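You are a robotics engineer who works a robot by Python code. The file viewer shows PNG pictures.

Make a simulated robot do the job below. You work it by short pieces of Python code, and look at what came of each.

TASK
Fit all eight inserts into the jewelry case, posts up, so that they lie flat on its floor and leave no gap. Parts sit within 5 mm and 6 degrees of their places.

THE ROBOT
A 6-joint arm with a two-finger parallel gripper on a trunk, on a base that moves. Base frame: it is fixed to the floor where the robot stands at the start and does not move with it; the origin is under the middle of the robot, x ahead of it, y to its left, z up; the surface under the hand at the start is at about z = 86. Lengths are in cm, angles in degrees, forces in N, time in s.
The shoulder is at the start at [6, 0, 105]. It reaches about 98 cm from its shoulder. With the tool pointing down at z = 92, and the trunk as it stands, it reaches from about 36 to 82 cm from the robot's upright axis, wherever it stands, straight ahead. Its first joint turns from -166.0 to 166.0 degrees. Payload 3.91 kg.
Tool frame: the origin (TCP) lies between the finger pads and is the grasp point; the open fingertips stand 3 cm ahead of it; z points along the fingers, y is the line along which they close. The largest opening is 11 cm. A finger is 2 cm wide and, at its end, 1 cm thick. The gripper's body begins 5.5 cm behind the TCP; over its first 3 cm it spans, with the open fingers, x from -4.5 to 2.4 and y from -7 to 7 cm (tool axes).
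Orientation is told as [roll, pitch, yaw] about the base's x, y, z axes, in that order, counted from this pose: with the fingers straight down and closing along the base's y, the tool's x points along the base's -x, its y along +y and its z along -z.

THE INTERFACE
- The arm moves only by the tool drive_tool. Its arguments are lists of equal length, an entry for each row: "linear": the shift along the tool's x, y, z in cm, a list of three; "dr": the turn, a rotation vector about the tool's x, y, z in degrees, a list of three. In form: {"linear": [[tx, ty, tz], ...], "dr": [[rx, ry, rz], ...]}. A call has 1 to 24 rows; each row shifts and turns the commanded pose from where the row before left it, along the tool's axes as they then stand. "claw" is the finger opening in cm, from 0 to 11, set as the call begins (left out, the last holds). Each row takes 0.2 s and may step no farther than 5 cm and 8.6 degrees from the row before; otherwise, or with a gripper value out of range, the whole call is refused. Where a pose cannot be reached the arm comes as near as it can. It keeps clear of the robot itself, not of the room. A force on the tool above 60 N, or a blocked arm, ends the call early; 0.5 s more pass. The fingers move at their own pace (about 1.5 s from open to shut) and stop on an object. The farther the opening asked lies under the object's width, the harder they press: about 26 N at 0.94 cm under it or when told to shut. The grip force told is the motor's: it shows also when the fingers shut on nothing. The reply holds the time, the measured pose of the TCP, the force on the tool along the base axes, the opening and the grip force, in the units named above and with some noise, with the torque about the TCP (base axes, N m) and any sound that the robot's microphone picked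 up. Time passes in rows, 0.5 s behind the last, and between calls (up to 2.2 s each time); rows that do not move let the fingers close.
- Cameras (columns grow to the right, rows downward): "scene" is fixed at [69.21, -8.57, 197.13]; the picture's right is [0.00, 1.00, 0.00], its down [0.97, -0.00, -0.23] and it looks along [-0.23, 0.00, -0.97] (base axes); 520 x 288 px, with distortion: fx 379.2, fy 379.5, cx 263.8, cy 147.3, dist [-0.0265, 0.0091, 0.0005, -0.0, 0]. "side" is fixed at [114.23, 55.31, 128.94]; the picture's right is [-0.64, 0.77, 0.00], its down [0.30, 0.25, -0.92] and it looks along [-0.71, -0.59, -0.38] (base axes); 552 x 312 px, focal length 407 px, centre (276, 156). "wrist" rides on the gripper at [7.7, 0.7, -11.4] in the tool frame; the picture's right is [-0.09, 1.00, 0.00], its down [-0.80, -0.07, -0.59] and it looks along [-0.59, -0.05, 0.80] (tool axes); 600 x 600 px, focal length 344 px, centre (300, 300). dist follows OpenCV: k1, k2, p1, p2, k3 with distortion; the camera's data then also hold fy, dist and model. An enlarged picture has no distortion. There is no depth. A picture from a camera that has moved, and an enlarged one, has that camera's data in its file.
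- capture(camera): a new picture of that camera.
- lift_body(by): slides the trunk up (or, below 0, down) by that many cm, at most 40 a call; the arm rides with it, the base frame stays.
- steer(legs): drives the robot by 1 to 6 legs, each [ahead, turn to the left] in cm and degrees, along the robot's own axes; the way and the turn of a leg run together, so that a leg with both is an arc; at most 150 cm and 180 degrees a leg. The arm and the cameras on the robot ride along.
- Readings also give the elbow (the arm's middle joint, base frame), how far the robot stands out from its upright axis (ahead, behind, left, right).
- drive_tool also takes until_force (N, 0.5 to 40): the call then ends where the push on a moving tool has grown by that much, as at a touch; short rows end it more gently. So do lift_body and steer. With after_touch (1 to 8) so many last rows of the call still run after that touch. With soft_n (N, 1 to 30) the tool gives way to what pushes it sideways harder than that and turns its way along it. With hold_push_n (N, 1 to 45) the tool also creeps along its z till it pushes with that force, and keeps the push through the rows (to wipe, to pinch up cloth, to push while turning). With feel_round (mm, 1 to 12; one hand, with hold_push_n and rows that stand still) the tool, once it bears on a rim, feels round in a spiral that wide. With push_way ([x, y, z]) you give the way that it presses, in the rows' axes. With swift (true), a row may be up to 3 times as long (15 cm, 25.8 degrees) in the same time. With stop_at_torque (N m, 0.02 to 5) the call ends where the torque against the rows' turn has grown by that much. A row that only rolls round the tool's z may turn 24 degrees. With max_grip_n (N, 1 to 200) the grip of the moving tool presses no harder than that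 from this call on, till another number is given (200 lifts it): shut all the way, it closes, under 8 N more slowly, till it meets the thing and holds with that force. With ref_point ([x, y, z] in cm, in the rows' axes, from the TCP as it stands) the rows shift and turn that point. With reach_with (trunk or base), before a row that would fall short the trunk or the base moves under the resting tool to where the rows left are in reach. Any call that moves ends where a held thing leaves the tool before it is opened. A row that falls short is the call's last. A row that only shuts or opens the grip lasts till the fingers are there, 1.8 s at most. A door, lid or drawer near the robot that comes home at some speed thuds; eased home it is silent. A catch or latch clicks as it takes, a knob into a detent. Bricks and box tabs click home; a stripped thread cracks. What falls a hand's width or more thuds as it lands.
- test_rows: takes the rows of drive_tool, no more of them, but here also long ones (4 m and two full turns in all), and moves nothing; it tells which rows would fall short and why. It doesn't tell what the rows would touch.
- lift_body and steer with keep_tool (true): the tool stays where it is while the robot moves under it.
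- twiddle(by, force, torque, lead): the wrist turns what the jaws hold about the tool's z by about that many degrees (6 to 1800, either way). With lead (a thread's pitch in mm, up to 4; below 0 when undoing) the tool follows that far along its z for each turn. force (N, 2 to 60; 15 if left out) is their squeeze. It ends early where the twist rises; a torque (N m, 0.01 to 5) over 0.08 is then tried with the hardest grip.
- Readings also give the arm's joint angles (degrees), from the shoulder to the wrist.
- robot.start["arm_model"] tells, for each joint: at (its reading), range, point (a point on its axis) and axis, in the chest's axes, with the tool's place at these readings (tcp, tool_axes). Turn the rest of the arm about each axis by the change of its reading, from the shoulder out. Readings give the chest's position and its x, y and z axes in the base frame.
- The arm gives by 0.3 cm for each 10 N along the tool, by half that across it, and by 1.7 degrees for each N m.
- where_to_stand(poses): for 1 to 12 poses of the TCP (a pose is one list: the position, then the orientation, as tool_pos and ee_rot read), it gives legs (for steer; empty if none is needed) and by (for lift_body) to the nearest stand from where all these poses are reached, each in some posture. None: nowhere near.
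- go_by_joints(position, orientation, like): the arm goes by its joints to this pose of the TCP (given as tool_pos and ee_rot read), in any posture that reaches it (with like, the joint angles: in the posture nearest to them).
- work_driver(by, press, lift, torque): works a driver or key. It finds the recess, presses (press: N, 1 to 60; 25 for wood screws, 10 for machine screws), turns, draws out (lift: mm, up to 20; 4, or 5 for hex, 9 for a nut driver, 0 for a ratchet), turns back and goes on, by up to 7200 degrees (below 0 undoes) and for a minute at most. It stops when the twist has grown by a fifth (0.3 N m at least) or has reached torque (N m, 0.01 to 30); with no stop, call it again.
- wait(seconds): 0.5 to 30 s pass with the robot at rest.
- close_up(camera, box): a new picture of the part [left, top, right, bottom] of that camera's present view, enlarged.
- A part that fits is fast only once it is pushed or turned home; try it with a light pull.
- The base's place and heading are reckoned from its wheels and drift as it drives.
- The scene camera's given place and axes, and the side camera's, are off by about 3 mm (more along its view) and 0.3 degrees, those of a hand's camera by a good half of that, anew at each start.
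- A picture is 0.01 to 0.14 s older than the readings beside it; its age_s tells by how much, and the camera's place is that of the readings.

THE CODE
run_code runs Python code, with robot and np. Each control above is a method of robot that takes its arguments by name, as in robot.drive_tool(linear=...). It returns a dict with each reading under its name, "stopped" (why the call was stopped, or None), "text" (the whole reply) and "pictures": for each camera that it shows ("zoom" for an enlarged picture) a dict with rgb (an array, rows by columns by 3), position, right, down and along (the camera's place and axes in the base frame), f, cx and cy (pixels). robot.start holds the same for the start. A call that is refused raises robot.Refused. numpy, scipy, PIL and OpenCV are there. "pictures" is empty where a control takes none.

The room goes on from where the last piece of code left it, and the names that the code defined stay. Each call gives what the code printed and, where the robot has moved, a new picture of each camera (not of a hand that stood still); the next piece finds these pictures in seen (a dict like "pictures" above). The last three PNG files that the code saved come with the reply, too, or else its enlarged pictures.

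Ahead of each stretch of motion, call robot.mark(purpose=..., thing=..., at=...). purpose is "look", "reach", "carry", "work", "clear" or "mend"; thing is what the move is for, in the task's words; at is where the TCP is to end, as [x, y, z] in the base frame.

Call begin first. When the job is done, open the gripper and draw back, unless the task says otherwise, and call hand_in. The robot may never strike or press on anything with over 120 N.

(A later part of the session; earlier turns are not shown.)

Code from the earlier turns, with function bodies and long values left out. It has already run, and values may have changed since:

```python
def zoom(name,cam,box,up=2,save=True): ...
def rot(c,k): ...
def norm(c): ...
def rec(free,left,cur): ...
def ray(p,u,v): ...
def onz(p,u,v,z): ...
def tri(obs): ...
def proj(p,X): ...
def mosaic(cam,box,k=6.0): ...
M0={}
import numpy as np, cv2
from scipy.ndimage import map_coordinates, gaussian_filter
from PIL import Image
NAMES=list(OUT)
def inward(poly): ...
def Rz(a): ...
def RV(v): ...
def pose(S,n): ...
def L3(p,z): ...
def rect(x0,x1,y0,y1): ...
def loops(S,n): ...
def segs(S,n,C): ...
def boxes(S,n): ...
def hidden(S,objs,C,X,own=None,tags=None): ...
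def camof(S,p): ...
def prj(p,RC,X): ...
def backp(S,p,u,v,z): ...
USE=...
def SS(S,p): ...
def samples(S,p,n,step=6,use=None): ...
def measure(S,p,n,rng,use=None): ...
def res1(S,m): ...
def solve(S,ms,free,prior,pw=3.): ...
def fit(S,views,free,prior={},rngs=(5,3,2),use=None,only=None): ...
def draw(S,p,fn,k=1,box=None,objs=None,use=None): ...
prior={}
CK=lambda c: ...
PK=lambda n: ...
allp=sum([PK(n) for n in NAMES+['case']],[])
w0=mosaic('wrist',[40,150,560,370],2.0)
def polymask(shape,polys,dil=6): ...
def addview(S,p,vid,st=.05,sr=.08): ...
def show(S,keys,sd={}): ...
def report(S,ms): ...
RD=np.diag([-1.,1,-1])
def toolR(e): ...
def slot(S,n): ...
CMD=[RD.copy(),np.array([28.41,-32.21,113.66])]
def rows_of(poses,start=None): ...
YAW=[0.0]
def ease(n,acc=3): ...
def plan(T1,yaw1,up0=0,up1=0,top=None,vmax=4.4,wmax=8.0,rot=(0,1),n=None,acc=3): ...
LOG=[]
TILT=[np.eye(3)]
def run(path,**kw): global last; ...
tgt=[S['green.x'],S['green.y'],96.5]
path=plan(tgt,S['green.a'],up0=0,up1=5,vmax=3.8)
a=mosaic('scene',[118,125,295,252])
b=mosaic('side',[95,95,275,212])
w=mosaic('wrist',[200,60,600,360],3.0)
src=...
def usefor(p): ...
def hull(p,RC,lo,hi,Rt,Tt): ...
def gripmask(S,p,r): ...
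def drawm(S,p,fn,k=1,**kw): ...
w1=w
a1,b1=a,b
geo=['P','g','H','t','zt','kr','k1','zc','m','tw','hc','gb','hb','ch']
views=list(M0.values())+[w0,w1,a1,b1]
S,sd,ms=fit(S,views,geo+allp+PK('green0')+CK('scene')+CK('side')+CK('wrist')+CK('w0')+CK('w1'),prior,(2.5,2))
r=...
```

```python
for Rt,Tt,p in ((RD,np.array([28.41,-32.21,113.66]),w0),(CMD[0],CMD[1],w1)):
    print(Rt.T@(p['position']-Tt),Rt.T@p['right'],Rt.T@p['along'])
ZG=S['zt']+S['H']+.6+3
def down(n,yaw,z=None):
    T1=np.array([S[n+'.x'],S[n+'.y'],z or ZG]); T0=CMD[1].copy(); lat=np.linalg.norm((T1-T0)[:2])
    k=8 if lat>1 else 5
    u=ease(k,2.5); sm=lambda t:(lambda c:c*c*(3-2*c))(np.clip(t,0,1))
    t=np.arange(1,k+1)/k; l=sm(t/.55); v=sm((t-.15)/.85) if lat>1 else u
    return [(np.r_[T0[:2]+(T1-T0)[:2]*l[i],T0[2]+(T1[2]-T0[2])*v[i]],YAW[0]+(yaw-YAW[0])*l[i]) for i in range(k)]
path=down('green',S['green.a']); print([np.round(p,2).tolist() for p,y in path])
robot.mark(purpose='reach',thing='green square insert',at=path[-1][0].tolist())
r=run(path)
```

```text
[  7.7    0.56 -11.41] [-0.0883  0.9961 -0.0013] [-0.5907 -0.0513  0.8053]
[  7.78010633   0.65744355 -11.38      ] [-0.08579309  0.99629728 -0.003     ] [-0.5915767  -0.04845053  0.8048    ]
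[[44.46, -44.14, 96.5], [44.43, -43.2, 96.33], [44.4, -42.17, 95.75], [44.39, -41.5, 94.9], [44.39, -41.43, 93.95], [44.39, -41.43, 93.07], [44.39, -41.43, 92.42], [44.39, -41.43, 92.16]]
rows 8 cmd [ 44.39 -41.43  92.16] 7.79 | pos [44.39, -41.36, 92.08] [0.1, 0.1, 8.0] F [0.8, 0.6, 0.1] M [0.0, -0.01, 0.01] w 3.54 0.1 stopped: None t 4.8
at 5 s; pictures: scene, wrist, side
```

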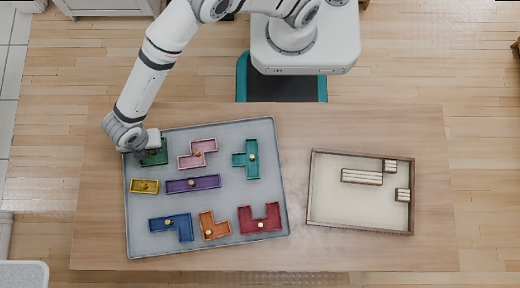

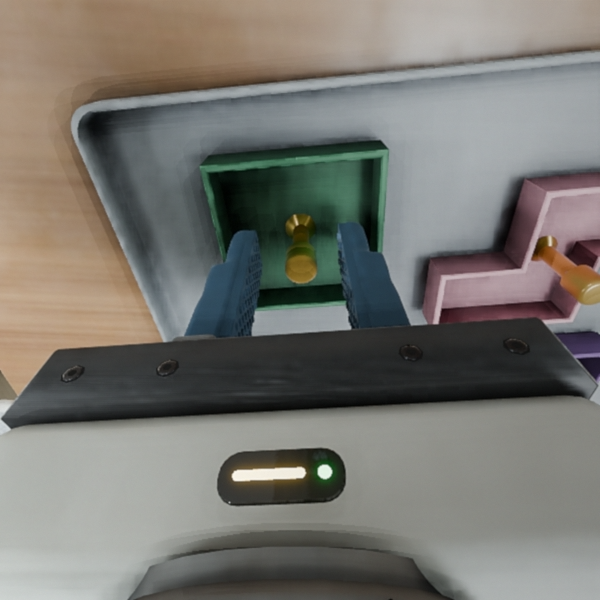

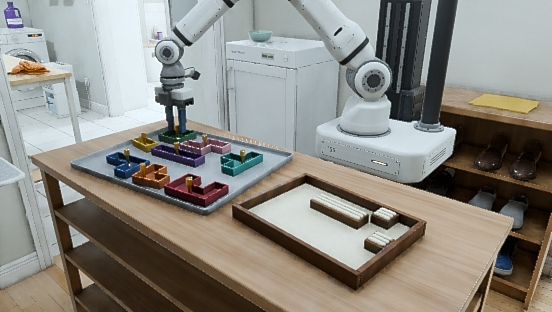

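```python
def wview(vid,objs,occ=None,box=[100,40,500,350],k=3.0,r=None):
    p=mosaic('wrist',box,k); gripmask(S,p,r or last); p['objs']=objs; p['occ']=occ or objs; p['sig']=k/2; p['step']=10; addview(S,p,vid); p['r']=r or last; p['cmd']=(CMD[0].copy(),CMD[1].copy()); return p
w2=wview('w2',['green','pink'],NAMES,[180,110,600,350])
S,sd,ms=fit(S,[w2],CK('w2'),prior,(6,3,2)); show(S,CK('w2'),sd)
views=list(M0.values())+[w0,w1,w2,a1,b1]
S,sd,ms=fit(S,views,geo+allp+PK('green0')+CK('scene')+CK('side')+CK('wrist')+CK('w0')+CK('w1')+CK('w2'),prior,(2,))
show(S,list(sd),sd)
drawm(S,w2,'w.png')
print(CMD[0].T@(w2['position']-CMD[1]),CMD[0].T@w2['right'],CMD[0].T@w2['along'])
p=zoom('g','side',[135,100,227,152]); p['cam']='side'
Rt,Tt=toolR(last['ee_rot']),np.array(last['tool_pos'])
print((prj(p,camof(S,p),np.array([[x,y,3] for x in (-1,1) for y in (-1.77,1.77)])@Rt.T+Tt)*2).round(1))
```

```text
w2.t0=-0.110(0.02)  w2.t1=-0.020(0.02)  w2.t2=-0.025(0.02)  w2.r0=0.010(0.06)  w2.r1=0.079(0.07)  w2.r2=-0.005(0.05)
P=4.000(0.01)  g=0.040(0.00)  H=2.335(0.08)  t=0.294(0.00)  zt=86.250(0.20)  kr=0.689(0.01)  k1=4.926(0.09)  zc=87.009(0.18)  m=0.037(0.02)  tw=0.994(0.02)  hc=2.070(0.02)  gb=0.094(0.01)  hb=1.817(0.03)  ch=0.454(0.09)  green.x=44.434(0.17)  green.y=-41.403(0.15)  green.a=7.779(0.15)  yellow.x=54.560(0.17)  yellow.y=-43.144(0.15)  yellow.a=-4.417(0.33)  purple.x=53.851(0.16)  purple.y=-29.192(0.14)  purple.a=7.904(0.16)  pink.x=44.995(0.16)  pink.y=-28.172(0.15)  pink.a=8.417(0.15)  teal.x=46.398(0.16)  teal.y=-12.140(0.15)  teal.a=4.140(0.20)  blue.x=64.823(0.17)  blue.y=-35.211(0.15)  blue.a=8.700(0.19)  orange.x=67.527(0.17)  orange.y=-23.915(0.14)  orange.a=15.843(0.25)  red.x=65.507(0.16)  red.y=-9.595(0.14)  red.a=7.845(0.17)  case.x=55.865(0.17)  case.y=19.204(0.17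)  case.a=-5.849(0.12)  green0.x=44.523(0.17)  green0.y=-44.431(0.16)  green0.a=7.960(0.28)  scene.t0=-0.040(0.19)  scene.t1=-0.098(0.23)  scene.t2=0.375(0.25)  scene.r0=0.118(0.12)  scene.r1=-0.059(0.08)  scene.r2=-0.025(0.11)  side.t0=0.024(0.21)  side.t1=-0.046(0.18)  side.t2=-0.132(0.28)  side.r0=0.146(0.03)  side.r1=-0.026(0.10)  side.r2=-0.130(0.05)  wrist.t0=0.016(0.15)  wrist.t1=0.027(0.16)  wrist.t2=-0.025(0.18)  wrist.r0=-0.129(0.10)  wrist.r1=0.017(0.10)  wrist.r2=0.043(0.10)  w0.t0=0.012(0.04)  w0.t1=0.015(0.04)  w0.t2=0.018(0.05)  w0.r0=0.010(0.07)  w0.r1=-0.039(0.07)  w0.r2=0.028(0.07)  w1.t0=0.052(0.04)  w1.t1=-0.005(0.04)  w1.t2=-0.003(0.04)  w1.r0=-0.012(0.07)  w1.r1=-0.038(0.07)  w1.r2=-0.030(0.06)  w2.t0=-0.061(0.04)  w2.t1=-0.010(0.04)  w2.t2=-0.012(0.04)  w2.r0=0.007(0.07)  w2.r1=0.048(0.07)  w2.r2=-0.004(0.06)
[  7.57694569   0.5799093  -11.3981755 ] [-0.08407593  0.99639655 -0.0012    ] [-0.59202502 -0.04896432  0.8044    ]
g 2444.2 846.0 336.0 (312, 552, 3)
[[427.5 378. ]
 [531.4 402.7]
 [485.2 356. ]
 [588.6 380.1]]
at 5 s; pictures: w.png, g.png
```

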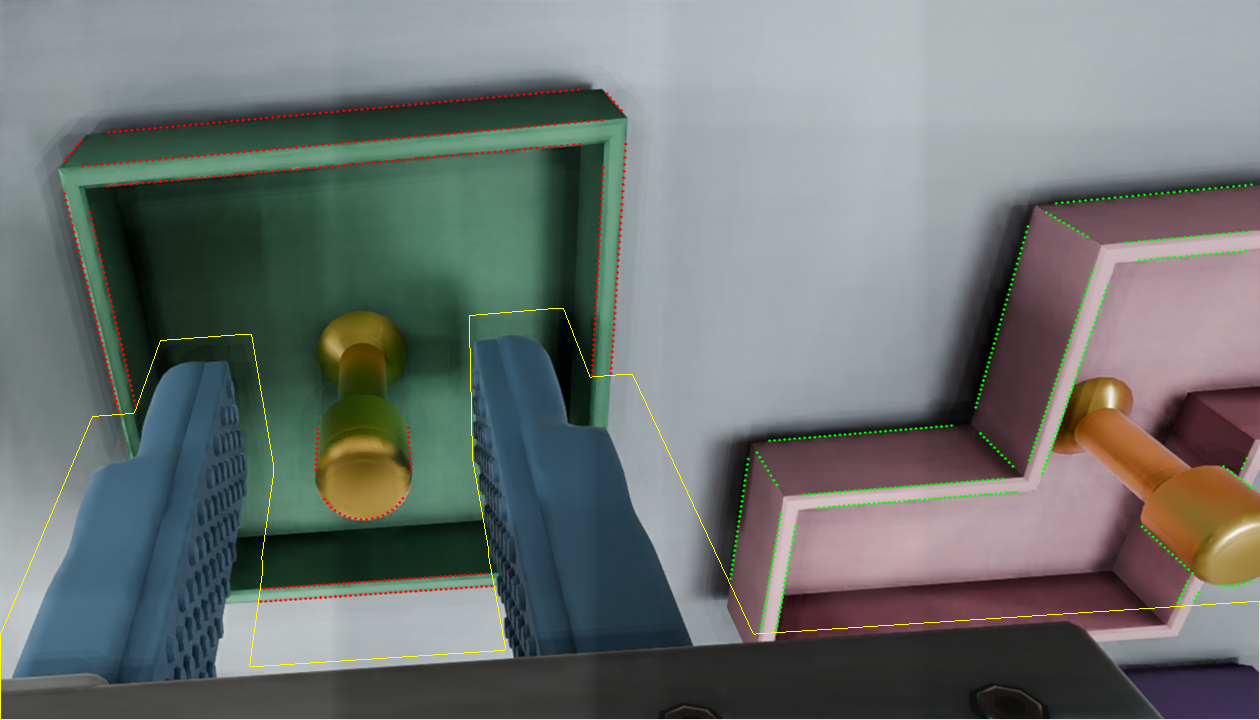

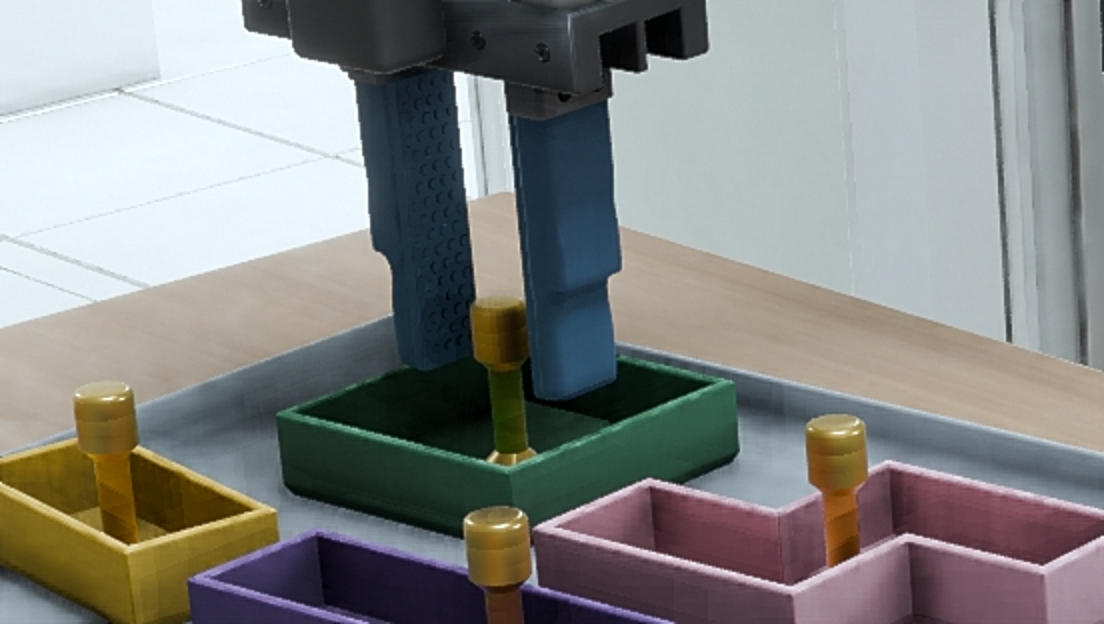

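```python
NICE={'green':'green square insert','yellow':'yellow short insert','pink':'pink S insert','red':'red U insert','blue':'blue L insert','orange':'orange corner insert','teal':'teal T insert','purple':'purple long insert'}
HOLD={}
def grab_carry(n,yaw1,hover=3.0,**kw):
    robot.mark(purpose='reach',thing=NICE[n],at=CMD[1].tolist())
    r=run([(CMD[1].copy(),YAW[0])],claw=0)
    assert 0.9<r['gripper_width']<1.6 and not r['stopped'], r['text']
    dz=CMD[1][2]-S['zt']; HOLD.update(n=n,dz=dz,da=S[n+'.a']-YAW[0])
    T,a=slot(S,n)
    off=Rz(yaw1-YAW[0])@np.array([S[n+'.x']-CMD[1][0],S[n+'.y']-CMD[1][1],0])
    tgt=T+[0,0,dz+hover]
    path=plan(tgt,yaw1,up0=5,up1=2.3,top=101.3,vmax=4.7,**kw)
    print(len(path),[np.round(p,1).tolist() for p,y in path])
    robot.mark(purpose='carry',thing=NICE[n],at=(T+[0,0,dz]).tolist())
    return run(path)
r=grab_carry('green',S['case.a']-(S['green.a']-YAW[0]),rot=(.1,.9))
```

```text
rows 1 cmd [ 44.39 -41.43  92.16] 7.79 | pos [44.4, -41.37, 92.06] [0.1, 0.1, 8.0] F [0.3, -0.1, 0.3] M [-0.06, -0.02, -0.01] w 1.26 25.8 stopped: None t 5.5
19 [[44.4, -41.4, 93.0], [44.4, -41.4, 95.4], [44.5, -41.0, 99.2], [45.6, -37.4, 101.2], [46.8, -33.1, 101.3], [48.1, -28.9, 101.3], [49.4, -24.7, 101.3], [50.6, -20.4, 101.3], [51.9, -16.2, 101.3], [53.1, -12.0, 101.3], [54.4, -7.7, 101.3], [55.7, -3.5, 101.3], [56.9, 0.8, 101.3], [58.2, 5.0, 101.3], [59.4, 9.2, 101.3], [60.7, 13.5, 101.1], [61.6, 16.4, 99.1], [61.6, 16.6, 96.8], [61.6, 16.6, 95.9]]
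rows 19 cmd [61.63 16.6  95.92] -5.84 | pos [61.62, 16.6, 95.9] [0.0, 0.0, -5.9] F [-0.2, -0.2, 0.1] M [0.0, -0.01, -0.04] w 1.26 26.1 stopped: None t 9.8
at 10 s; pictures: scene, wrist, side
```

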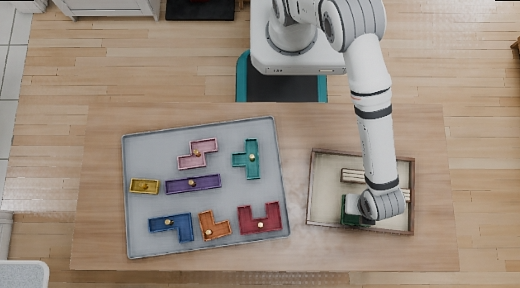

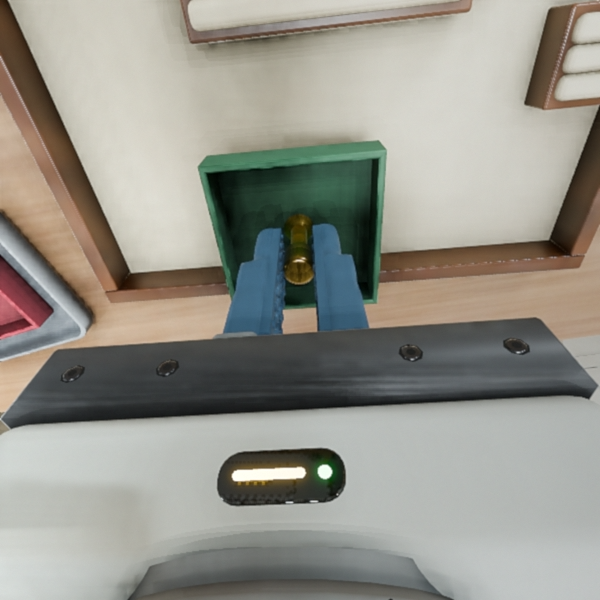

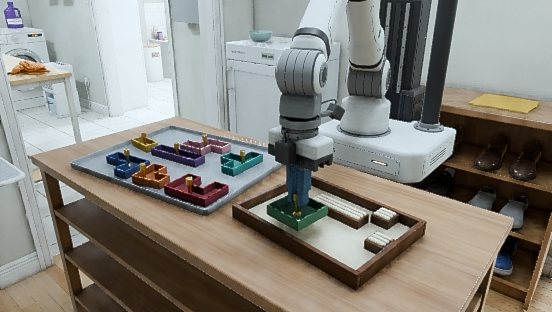

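```python
PLACED=[]
cnt=[2]
def look_case(held=None):
    cnt[0]+=1; vid='w%d'%cnt[0]
    objs=['case']+PLACED+([held] if held else [])
    w=wview(vid,objs,None,[0,0,600,350],2.0)
    a=mosaic('scene',[298,140,424,243]); b=mosaic('side',[225,165,433,297])
    for p in (a,b): gripmask(S,p,last); p['objs']=objs
    return w,a,b
def freeze():
    "the old tray views keep the old poses"
    for p in OLD:
        p.setdefault('ov',{})
        for n in NAMES+['case']:
            if n not in p['ov']:
                nm=n+('1' if n=='green' else '0'); p['ov'][n]=nm
                for k in 'xya': S[nm+'.'+k]=S[n+'.'+k]
OLD=list(views); freeze()
def hold_init(n):
    S[n+'.x'],S[n+'.y']=CMD[1][:2]; S[n+'.z']=CMD[1][2]-HOLD['dz']; S[n+'.a']=YAW[0]+HOLD['da']; S[n+'.rx']=S[n+'.ry']=0.
P6=lambda n:PK(n)+[n+'.z',n+'.rx',n+'.ry']
def rel(S,n):
    T,a=slot(S,n); R,_=pose(S,'case'); Rn,Tn=pose(S,n); d=R.T@(Tn-T); da=(S[n+'.a']-a+45)%90-45
    return np.r_[d,da,S.get(n+'.rx',0),S.get(n+'.ry',0)]
n='green'; hold_init(n)
w3,a3,b3=look_case(n)
S1,sd,ms=fit(S,[a3,b3],P6(n)+PK('case'),prior,(8,5,3,2)); print('fixed cams',rel(S1,n).round(3)); show(S1,sd,sd)
S2,sd,ms=fit(S1,[w3],CK('w3'),prior,(8,5,3,2),only=['case']); show(S2,sd,sd)
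S2,sd,ms=fit(S2,[w3],P6(n),prior,(8,5,3,2),only=[n]); print('wrist',rel(S2,n).round(3)); show(S2,sd,sd)
S3,sd,ms=fit(S2,[w3,a3,b3],P6(n)+PK('case')+CK('w3'),prior,(3,2)); print('all',rel(S3,n).round(3)); show(S3,sd,sd)
for k,p in (('w',w3),('a',a3),('b',b3)): drawm(S3,p,k+'.png')
```

```text
fixed cams [ 0.086  0.055  3.03  -0.344 -0.112 -0.148]
green.x=61.719(0.05)  green.y=16.647(0.04)  green.a=-6.175(0.34)  green.z=90.039(0.03)  green.rx=-0.112(0.23)  green.ry=-0.148(0.22)  case.x=55.862(0.01)  case.y=19.201(0.01)  case.a=-5.831(0.07)
w3.t0=0.039(0.02)  w3.t1=0.042(0.03)  w3.t2=-0.093(0.01)  w3.r0=0.041(0.06)  w3.r1=-0.033(0.06)  w3.r2=0.036(0.05)
wrist [ 0.103  0.026  3.003 -0.407 -0.935 -0.372]
green.x=61.733(0.03)  green.y=16.617(0.04)  green.a=-6.238(0.26)  green.z=90.012(0.03)  green.rx=-0.935(1.43)  green.ry=-0.372(0.48)
all [ 0.086  0.049  3.021 -0.309 -0.122 -0.196]
green.x=61.713(0.02)  green.y=16.638(0.02)  green.a=-6.157(0.16)  green.z=90.030(0.01)  green.rx=-0.122(0.20)  green.ry=-0.196(0.19)  case.x=55.857(0.01)  case.y=19.199(0.01)  case.a=-5.847(0.05)  w3.t0=0.034(0.02)  w3.t1=0.043(0.03)  w3.t2=-0.092(0.01)  w3.r0=0.036(0.05)  w3.r1=-0.032(0.06)  w3.r2=0.026(0.06)
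at 10 s; pictures: w.png, a.png, b.png
```

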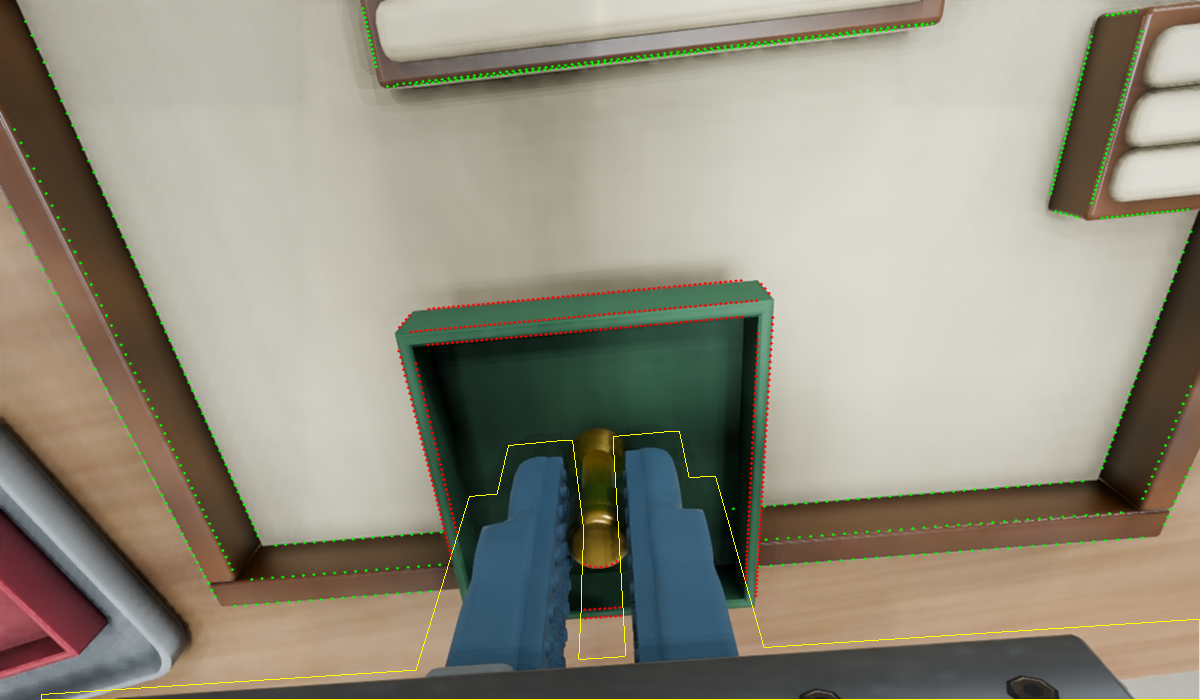

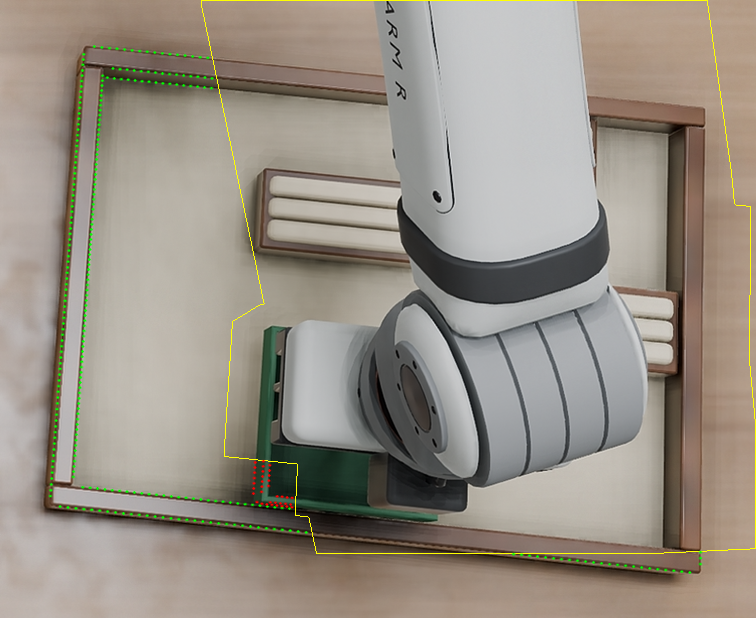

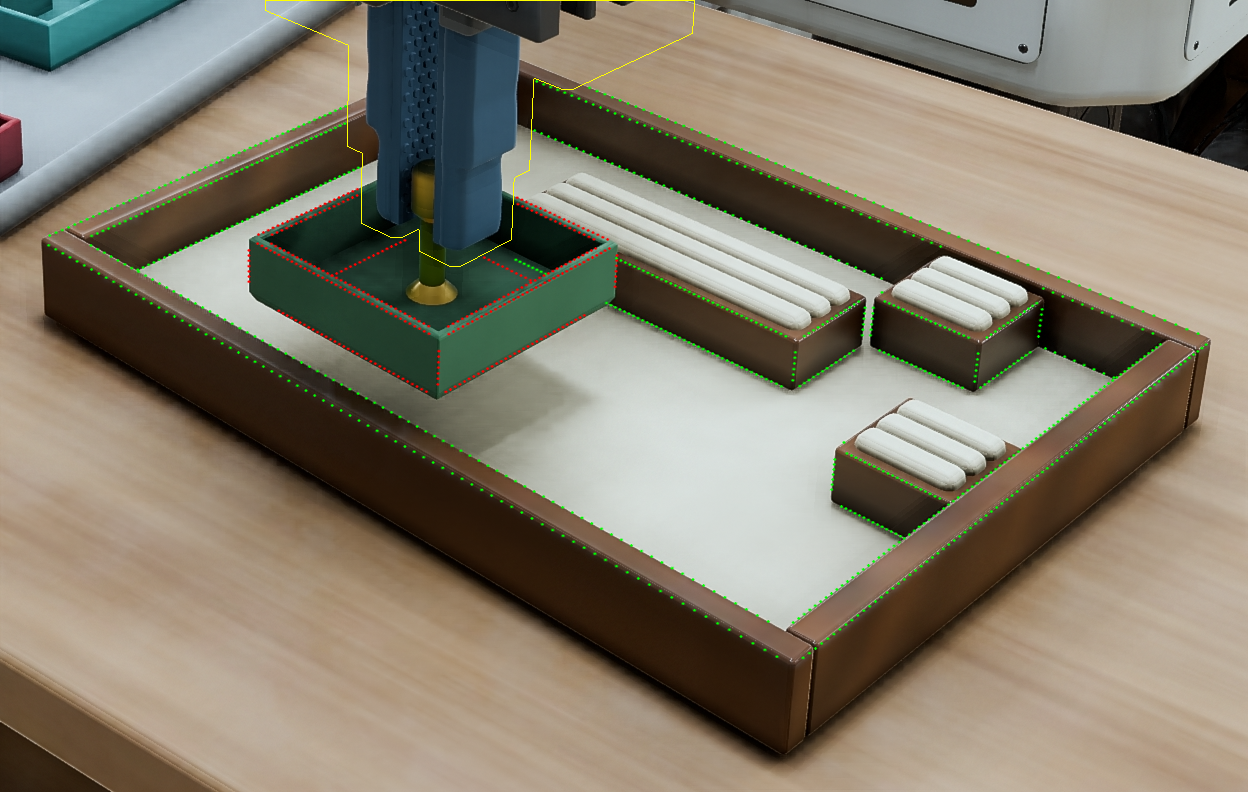

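```python
src=src.replace("""        if n!='case':
            for z in np.linspace(.4""","""        if n!='case':
            t=(S['fl']+.1-x[:,2])/d[:,2]; q=x[:,:2]+t[:,None]*d[:,:2]; pl=(np.array(OUT[n])*S['P']+INW[n]*.15).astype(np.float32)
            for i in np.where(t>0)[0]:
                if cv2.pointPolygonTest(pl,(float(q[i,0]),float(q[i,1])),False)>0: h[i]=True
            for z in np.linspace(.4""")
open('mdl.py','w').write(src); exec(src)
S=S3
def lower(n,e,bias=(0,0),extra=.35,force=4,**kw):
    R,_=pose(S,'case'); d=R@np.array([bias[0]-e[0],bias[1]-e[1],0]); T0=CMD[1].copy(); y0=YAW[0]
    depth=e[2]; zs=[.25,.65]
    while zs[-1]<depth-1.2: zs.append(zs[-1]+.48)
    zs+=list(depth+np.array([-.7,-.42,-.22,-.08])); zs=[z for i,z in enumerate(zs) if i==0 or z>zs[i-1]+.05]
    zs+=list(depth+np.arange(.02,extra+.01,.09))
    path=[(T0+d*min(1,(i+1)/1.5)-[0,0,z],y0-e[3]*min(1,(i+1)/1.5)) for i,z in enumerate(zs)]
    robot.mark(purpose='carry',thing=NICE[n],at=(T0+d-[0,0,depth]).tolist())
    r=run(path,until_force=force,**kw)
    print(r['text'].split('joint angles')[0] if r['stopped'] else '', 'expected floor at',round(T0[2]-depth,2))
    if r['stopped']: CMD[1]=np.r_[CMD[1][:2],r['tool_pos'][2]]
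    return r
r=lower('green',[.09,.042,3.02,-.33])
print(r['text'])
```

```text
rows 13 cmd [61.54 16.57 92.61] -5.51 | pos [61.54, 16.45, 92.64] [0.0, 0.0, -5.4] F [-0.9, -0.2, 1.4] M [0.01, 0.05, 0.02] w 1.26 25.7 stopped: None t 12.8
 expected floor at 92.9
time_s: 12.8
tool_pos: [61.54, 16.45, 92.64]
ee_rot: [0.0, 0.0, -5.4]
ft_force: [-0.9, -0.2, 1.4]
moment: [0.01, 0.05, 0.02]
gripper_width: 1.26
grip_force: 25.7
joint angles: [-16.6, 37.5, 0.0, 93.2, 0.0, 49.3, 22.0]
elbow: [32.17, 8.13, 134.59]
joints allow a turn about the tool's z of: [150.0, -190.0]
trunk travel left (down, up): [-47.5, 13.5]
robot x, y, heading: [0.2, 0.08, 0.1]
stands out: [66.9, 26.0, 26.3, 26.3]
chest position: [0.01, -0.0, 104.98]
chest axes: [[1.0, 0.0001, -0.0002], [-0.0001, 1.0, 0.0], [0.0002, 0.0, 1.0]]
at 13 s; pictures: scene, wrist, side
```

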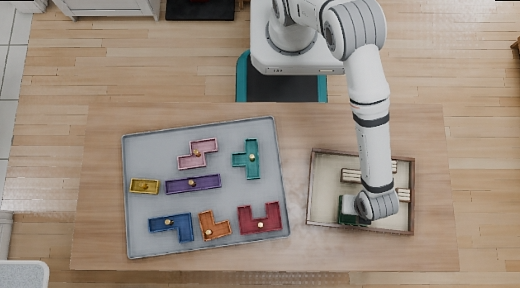

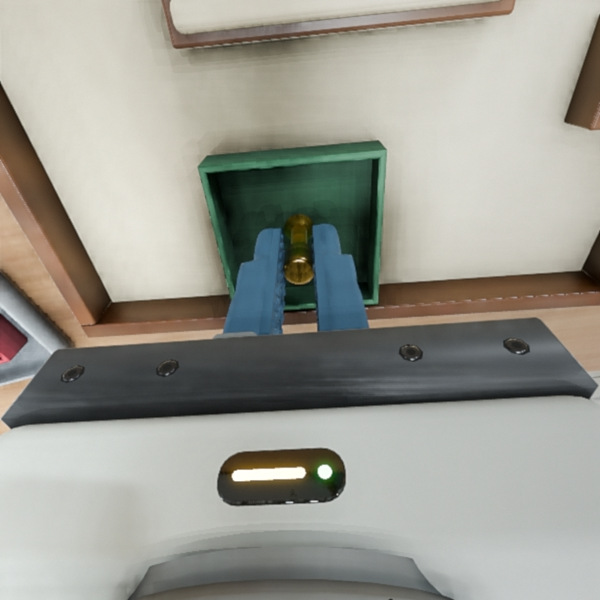

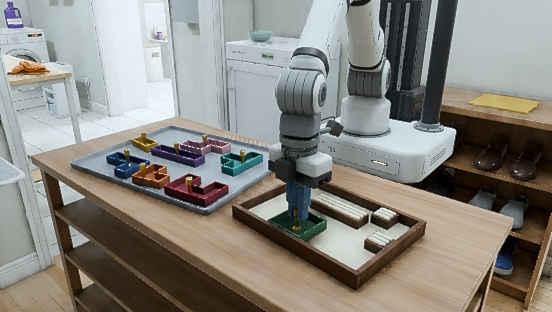

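```python
def measure_held(n,init=True,rngs=(6,4,2),pics=True):
    global S
    if init: hold_init(n)
    w,a,b=look_case(n); vid=w['id']
    oth=sum([PK(m) for m in PLACED],[])
    S1,sd,ms=fit(S,[a,b],P6(n)+PK('case')+oth,dict(prior,**{k:(S[k],.3 if k[-1]!='a' else 1.5) for k in oth},**{n+'.rx':(0,1.5),n+'.ry':(0,1.5)}),rngs); print('fixed cams',rel(S1,n).round(3))
    S2,sd,ms=fit(S1,[w],CK(vid),prior,(8,5,3),only=['case']+PLACED)
    S2,sd,ms=fit(S2,[w],P6(n),dict(prior,**{n+'.rx':(S1[n+'.rx'],.5),n+'.ry':(S1[n+'.ry'],.5)}),(6,4,2),only=[n]); print('wrist     ',rel(S2,n).round(3))
    S3,sd,ms=fit(S2,[w,a,b],P6(n)+PK('case')+oth+CK(vid),dict(prior,**{k:(S[k],.3 if k[-1]!='a' else 1.5) for k in oth}),(3,2)); print('all       ',rel(S3,n).round(3)); show(S3,P6(n)+PK('case'),sd)
    for m in PLACED: print('  ',m,rel(S3,m)[[0,1,3]].round(3),'sd',[round(sd[k],2) for k in PK(m)])
    print('piece - cmd',(pose(S3,n)[1]-CMD[1]).round(3))
    S=S3
    if pics:
        drawm(S,w,'w.png'); drawm(S,b,'b.png')
    return rel(S,n),(w,a,b)
e,V4=measure_held('green')
```

```text
fixed cams [ 0.041  0.013 -0.155 -0.565  0.283  0.983]
wrist      [ 0.109 -0.086 -0.263  0.289  0.257  0.869]
all        [ 0.17  -0.092 -0.25   0.306 -0.08  -0.084]
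green.x=61.779(0.02)  green.y=16.488(0.02)  green.a=-5.520(0.19)  green.z=86.759(0.01)  green.rx=-0.080(0.21)  green.ry=-0.084(0.24)  case.x=55.852(0.01)  case.y=19.196(0.01)  case.a=-5.826(0.05)
piece - cmd [ 0.242 -0.082 -5.852]
at 13 s; pictures: w.png, b.png
```

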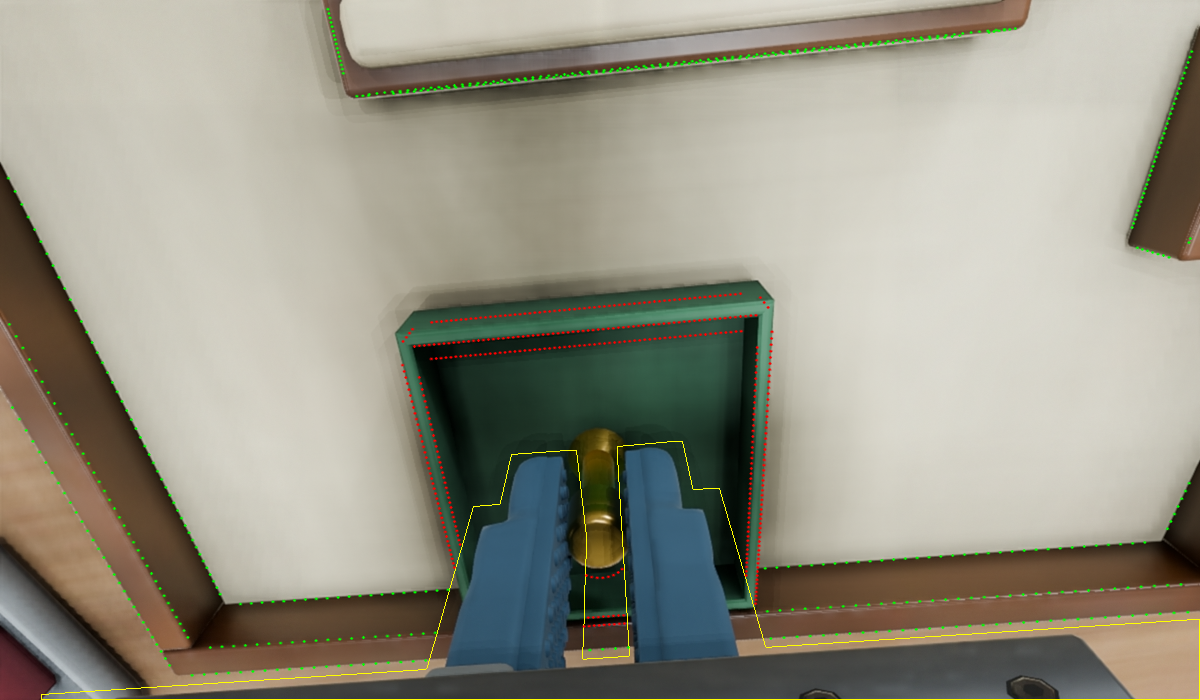

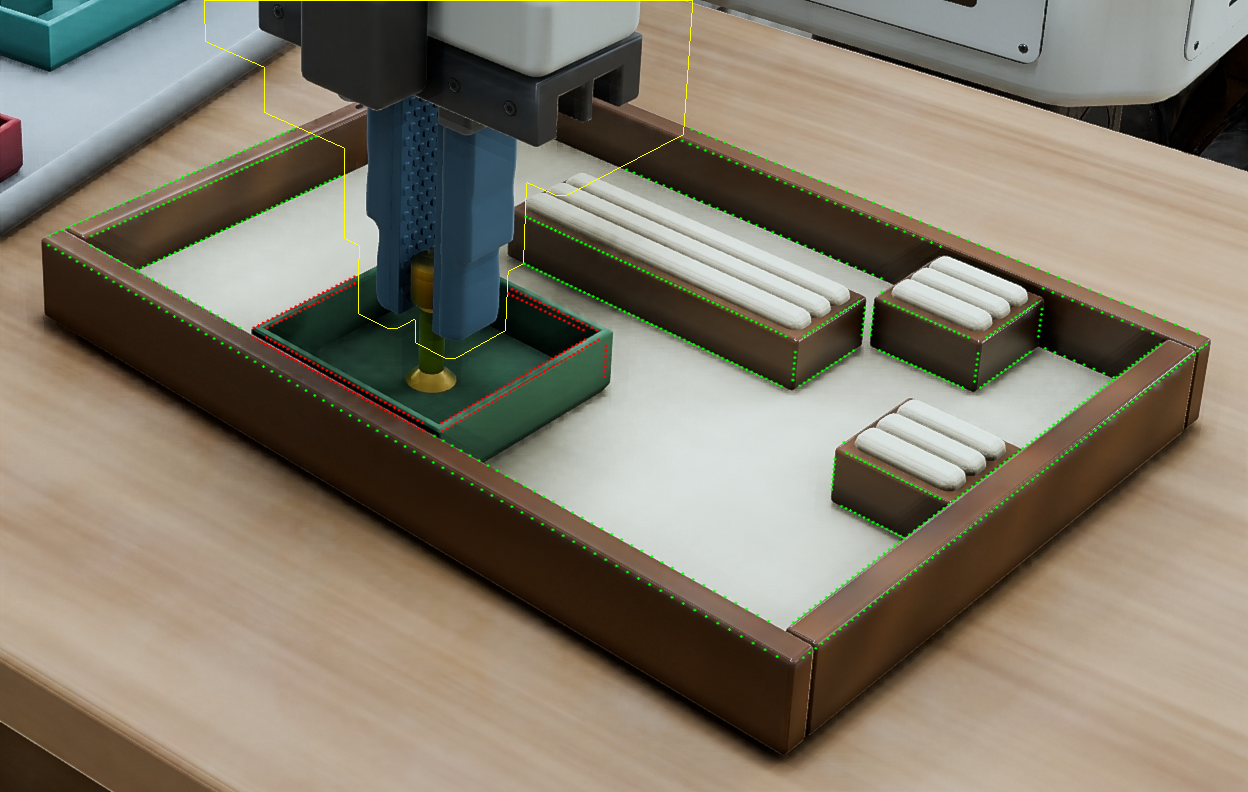

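```python
dl=.22
for k in ('H','ch','k1','k0'): S[k]-=dl
S['zt']+=dl; HOLD['dz']-=dl
def coarse(S,views,n,dx,dy,dz=(0,),da=(0,)):
    best=(-1,None); G=np.array([[x,y,z] for x in dx for y in dy for z in dz]); 
    data=[]
    for p in views:
        if 'gx' not in p:
            g=gaussian_filter(np.sqrt(p['rgb'].astype(np.float32)+8)*16,(1,1,0)); p['gy'],p['gx']=np.gradient(g,axis=(0,1))
        I,T,uv,N,tg=samples(S,p,n,8); RC=camof(S,p); A,B,_=segs(S,n,RC[1])
        if len(I): data.append((p,RC,A[I]+(B[I]-A[I])*T[:,None],N))
    c=pose(S,n)[1]
    for a in da:
        sc=np.zeros(len(G))
        for p,RC,X,N in data:
            X=(X-c)@Rz(a).T+c; uv=prj(p,RC,X[None]+G[:,None]); h,w=p['rgb'].shape[:2]
            u=np.clip(uv[...,0].astype(int),0,w-1);v=np.clip(uv[...,1].astype(int),0,h-1)
            sc+=np.sqrt(np.linalg.norm(p['gx'][v,u]*N[None,:,:1]+p['gy'][v,u]*N[None,:,1:],axis=2)).sum(1)
        if sc.max()>best[0]: best=(sc.max(),G[sc.argmax()],a)
    S=dict(S); S[n+'.x']+=best[1][0];S[n+'.y']+=best[1][1];S[n+'.a']+=best[2]
    if n+'.z' in S: S[n+'.z']+=best[1][2]
    return S
g5=lambda r,s:np.arange(-r,r+1e-6,s)
def measure_held(n,init=True,V=None,pics=True):
    global S
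    if init: hold_init(n)
    w,a,b=V or look_case(n); vid=w['id']
    oth=sum([PK(m) for m in PLACED],[]); pr=dict(prior,**{k:(S[k],.2 if k[-1]!='a' else 1.) for k in oth}); pr.update({n+'.rx':(0,.7),n+'.ry':(0,.7)})
    S1,sd,ms=fit(S,[a,b],PK('case')+oth,pr,(3,2),only=['case']+PLACED)
    S1,sd,ms=fit(S1,[w],CK(vid),pr,(8,5,3),only=['case'])
    S1,sd,ms=fit(S1,[w],CK(vid),pr,(3,2),only=['case']+PLACED)
    S1=coarse(S1,[w,a,b],n,g5(.3,.05),g5(.3,.05),g5(.25,.05),g5(1.5,.5))
    S2,sd,ms=fit(S1,[a,b],P6(n),pr,(2.5,2),only=[n]); print('fixed cams',rel(S2,n).round(3))
    S2,sd,ms=fit(S1,[w],P6(n),pr,(3,2),only=[n]); print('wrist     ',rel(S2,n).round(3))
    S3,sd,ms=fit(S1,[w,a,b],P6(n)+PK('case')+oth+CK(vid),pr,(3,2)); print('all       ',rel(S3,n).round(3)); show(S3,P6(n)+PK('case'),sd)
    for m in PLACED: print('  ',m,rel(S3,m)[[0,1,3]].round(3),'sd',[round(float(sd[k]),2) for k in PK(m)])
    print('piece - cmd',(pose(S3,n)[1]-CMD[1]).round(3))
    S=S3
    if pics:
        drawm(S,w,'w.png'); drawm(S,b,'b.png')
    return rel(S,n),(w,a,b)
e,V4=measure_held('green',V=V4)
```

```text
fixed cams [-0.085 -0.051  0.006  0.08   0.02   0.003]
wrist      [-0.111 -0.099 -0.011  0.158 -0.112 -0.302]
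all        [-0.118 -0.092 -0.028  0.21  -0.062 -0.035]
green.x=61.492(0.02)  green.y=16.519(0.02)  green.a=-5.613(0.17)  green.z=86.982(0.01)  green.rx=-0.062(0.19)  green.ry=-0.035(0.20)  case.x=55.852(0.01)  case.y=19.197(0.01)  case.a=-5.823(0.05)
piece - cmd [-0.045 -0.051 -5.63 ]
at 13 s; pictures: w.png, b.png
```

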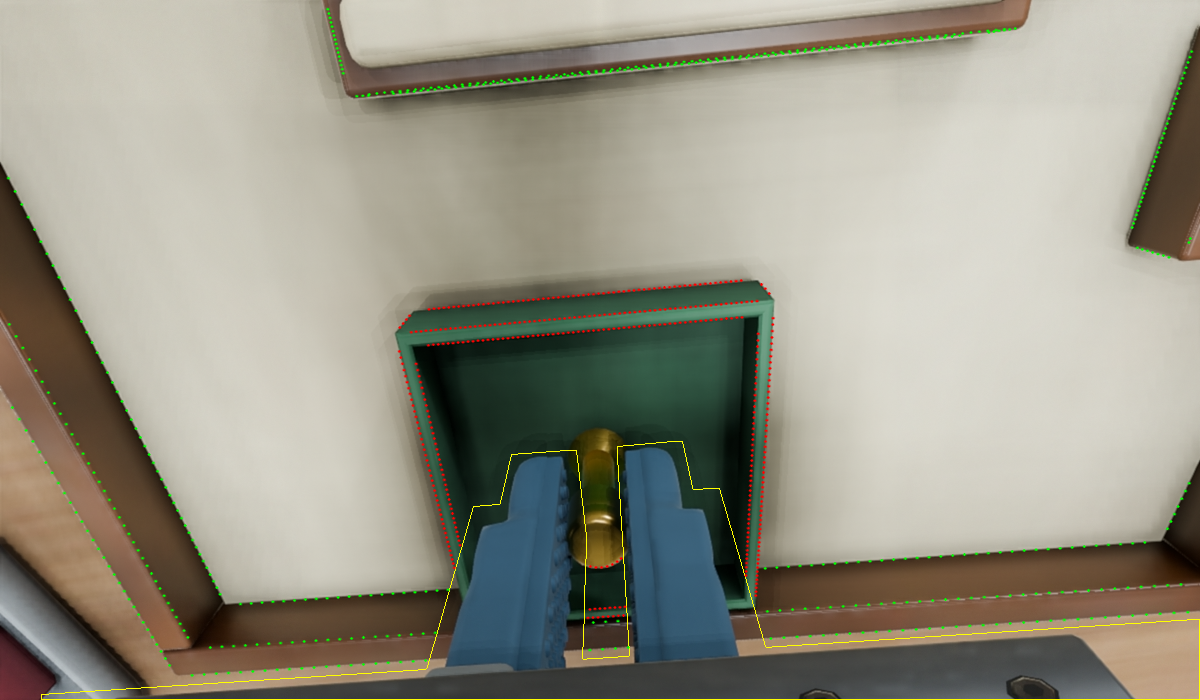

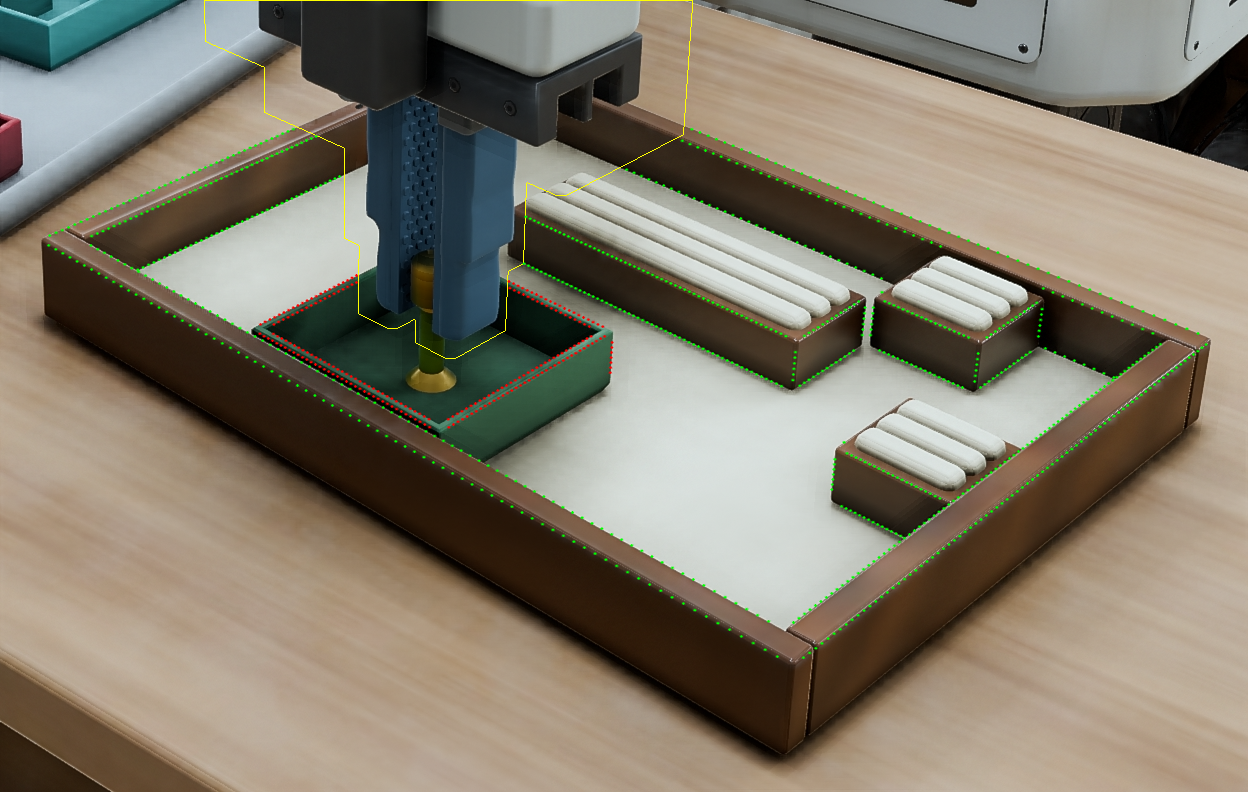

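```python
def nudge(n,e,bias=(0,0),dz=0.):
    R,_=pose(S,'case'); d=R@np.array([bias[0]-e[0],bias[1]-e[1],dz]); T0=CMD[1].copy(); y0=YAW[0]
    robot.mark(purpose='carry',thing=NICE[n],at=(T0+d).tolist())
    return run([(T0+d,y0-e[3])])
r=nudge('green',[-.11,-.08,0,.17],dz=.02)
e,V5=measure_held('green',pics=False)
```

```text
rows 1 cmd [61.65 16.64 92.63] -5.68 | pos [61.71, 16.67, 92.57] [0.0, 0.0, -5.4] F [-0.2, 0.4, 0.6] M [-0.01, 0.04, -0.01] w 1.26 25.3 stopped: None t 13.5
fixed cams [ 0.055  0.057 -0.005  0.112  0.03   0.073]
wrist      [ 0.004  0.044 -0.002  0.098 -0.092 -0.238]
all        [ 0.008  0.038 -0.033  0.134  0.005  0.01 ]
green.x=61.637(0.02)  green.y=16.634(0.02)  green.a=-5.706(0.17)  green.z=86.976(0.01)  green.rx=0.005(0.19)  green.ry=0.010(0.20)  case.x=55.860(0.01)  case.y=19.198(0.01)  case.a=-5.841(0.06)
piece - cmd [-1.700e-02 -4.000e-03 -5.655e+00]
at 13 s; pictures: scene, wrist, side, 188_zoom.png, 189_zoom.png, 190_zoom.png
```

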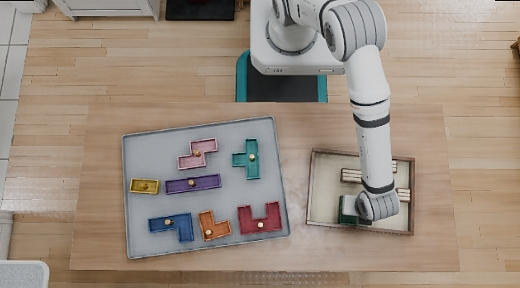

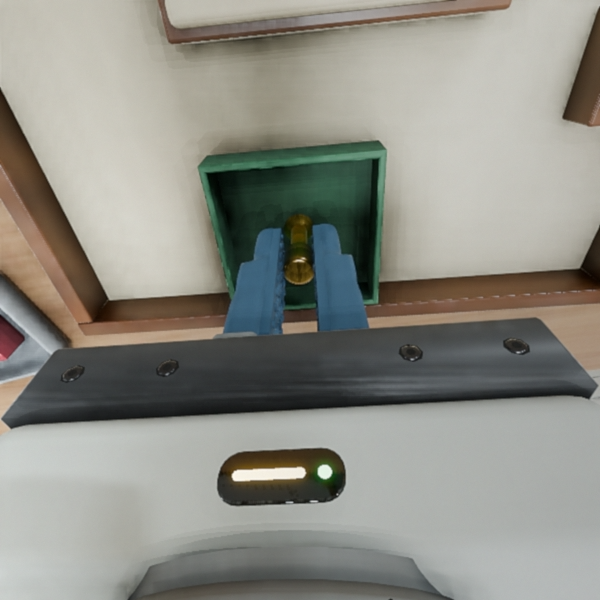

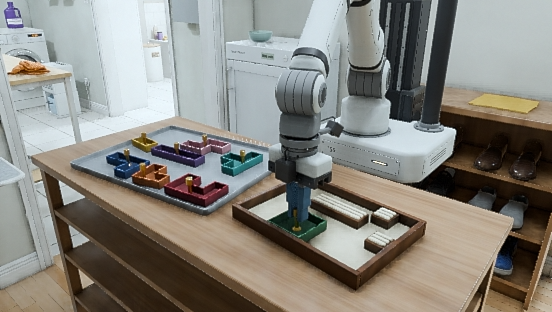

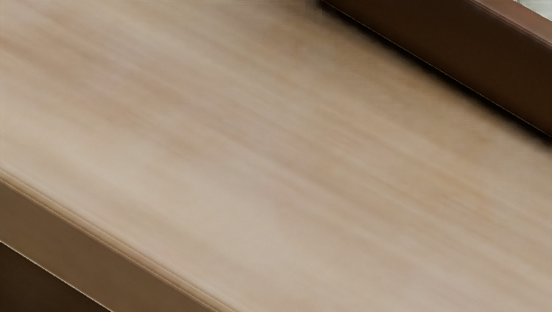

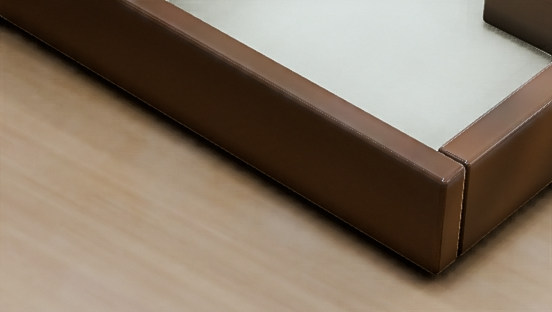

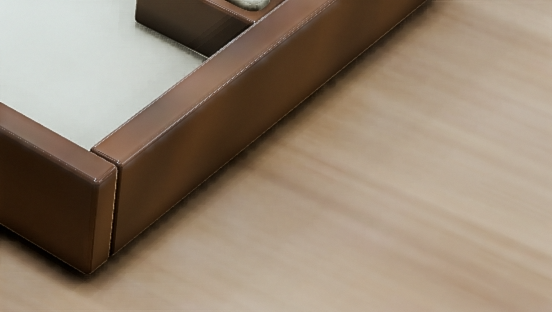

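```python
TRAY=[n for n in NAMES if n!='green']
def look_tray(names,wrist=False,pics=False):
    global S
    a=mosaic('scene',[118,125,295,252]); b=mosaic('side',[95,115,275,212]); V=[a,b]
    for p in V: gripmask(S,p,last); p['objs']=names; p['occ']=TRAY
    old={n:np.array([S[k] for k in PK(n)]) for n in names}
    S1,sd,ms=fit(S,V,sum([PK(n) for n in names],[]),{k:(S[k],2.) for n in names for k in PK(n)},(3,2))
    for n in names:
        e=np.concatenate([res1(S1,m) for m in ms if m['n']==n]); tot=sum(len(samples(S1,p,n)[0]) for p in V)
        print(n,'moved',(np.array([S1[k] for k in PK(n)])-old[n]).round(2),'inliers %d/%d'%((abs(e)<1).sum(),tot))
    S=S1
    if wrist:
        cnt[0]+=1; w=wview('w%d'%cnt[0],names,TRAY,[0,0,600,350],2.0); V.append(w)
        S,sd,ms=fit(S,[w],CK(w['id']),prior,(6,4,2)); show(S,CK(w['id']),sd)
        e=np.concatenate([res1(S,m) for m in ms]); print('wrist inliers',(abs(e)<1).sum(),len(e))
        drawm(S,w,'w.png')
    else: drawm(S,a,'a.png')
    return V
def release_go(n,nxt,yaw1,**kw):
    robot.mark(purpose='clear',thing=NICE[n],at=(CMD[1]+[0,0,4]).tolist())
    r=run([(CMD[1].copy(),YAW[0])],claw=3.6)
    assert r['gripper_width']>3
    for k in ('.z','.rx','.ry'): S.pop(n+k,None)
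    S[n+'.in']=1; PLACED.append(n)
    tgt=[S[nxt+'.x'],S[nxt+'.y'],96.0]
    path=plan(tgt,yaw1,up0=2.5,up1=.3,top=99.,vmax=4.7,**kw); print(len(path),[np.round(p,1).tolist() for p,y in path])
    robot.mark(purpose='reach',thing=NICE[nxt],at=[float(tgt[0]),float(tgt[1]),float(ZG)])
    return run(path)
look_tray(TRAY)
r=release_go('green','yellow',S['yellow.a'],rot=(.1,.9))
VY=look_tray(['yellow'],True)
```

```text
yellow moved [0.   0.   0.01] inliers 268/306
purple moved [0. 0. 0.] inliers 504/589
pink moved [ 0.    0.   -0.01] inliers 486/512
teal moved [-0.  0. -0.] inliers 448/524
blue moved [-0. -0. -0.] inliers 519/556
orange moved [ 0.  0. -0.] inliers 401/469
red moved [-0. -0. -0.] inliers 624/733
rows 1 cmd [61.65 16.64 92.63] -5.68 | pos [61.72, 16.68, 92.53] [0.0, 0.0, -5.4] F [-0.3, -0.9, 0.1] M [0.0, -0.03, 0.03] w 3.56 0.1 stopped: None t 14.2
17 [[61.7, 16.6, 93.6], [61.6, 16.5, 96.1], [61.3, 13.7, 98.6], [60.8, 9.1, 99.0], [60.2, 4.5, 99.0], [59.7, -0.2, 99.0], [59.1, -4.8, 99.0], [58.6, -9.4, 99.0], [58.0, -14.1, 99.0], [57.5, -18.7, 99.0], [56.9, -23.4, 99.0], [56.4, -28.0, 99.0], [55.8, -32.6, 99.0], [55.3, -37.3, 99.0], [54.8, -41.2, 98.5], [54.6, -43.1, 96.9], [54.6, -43.1, 96.0]]
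rows 17 cmd [ 54.56 -43.14  96.  ] -4.41 | pos [54.58, -43.27, 95.96] [0.2, 0.0, -4.4] F [0.0, -0.6, -0.5] M [0.03, 0.03, -0.02] w 3.56 0.2 stopped: None t 18.0
yellow moved [-0.01  0.    0.15] inliers 158/185
w6.t0=-0.078(0.03)  w6.t1=0.034(0.03)  w6.t2=-0.043(0.04)  w6.r0=0.031(0.07)  w6.r1=0.081(0.07)  w6.r2=0.009(0.08)
wrist inliers 118 133
at 18 s; pictures: scene, wrist, side, a.png, w.png
```

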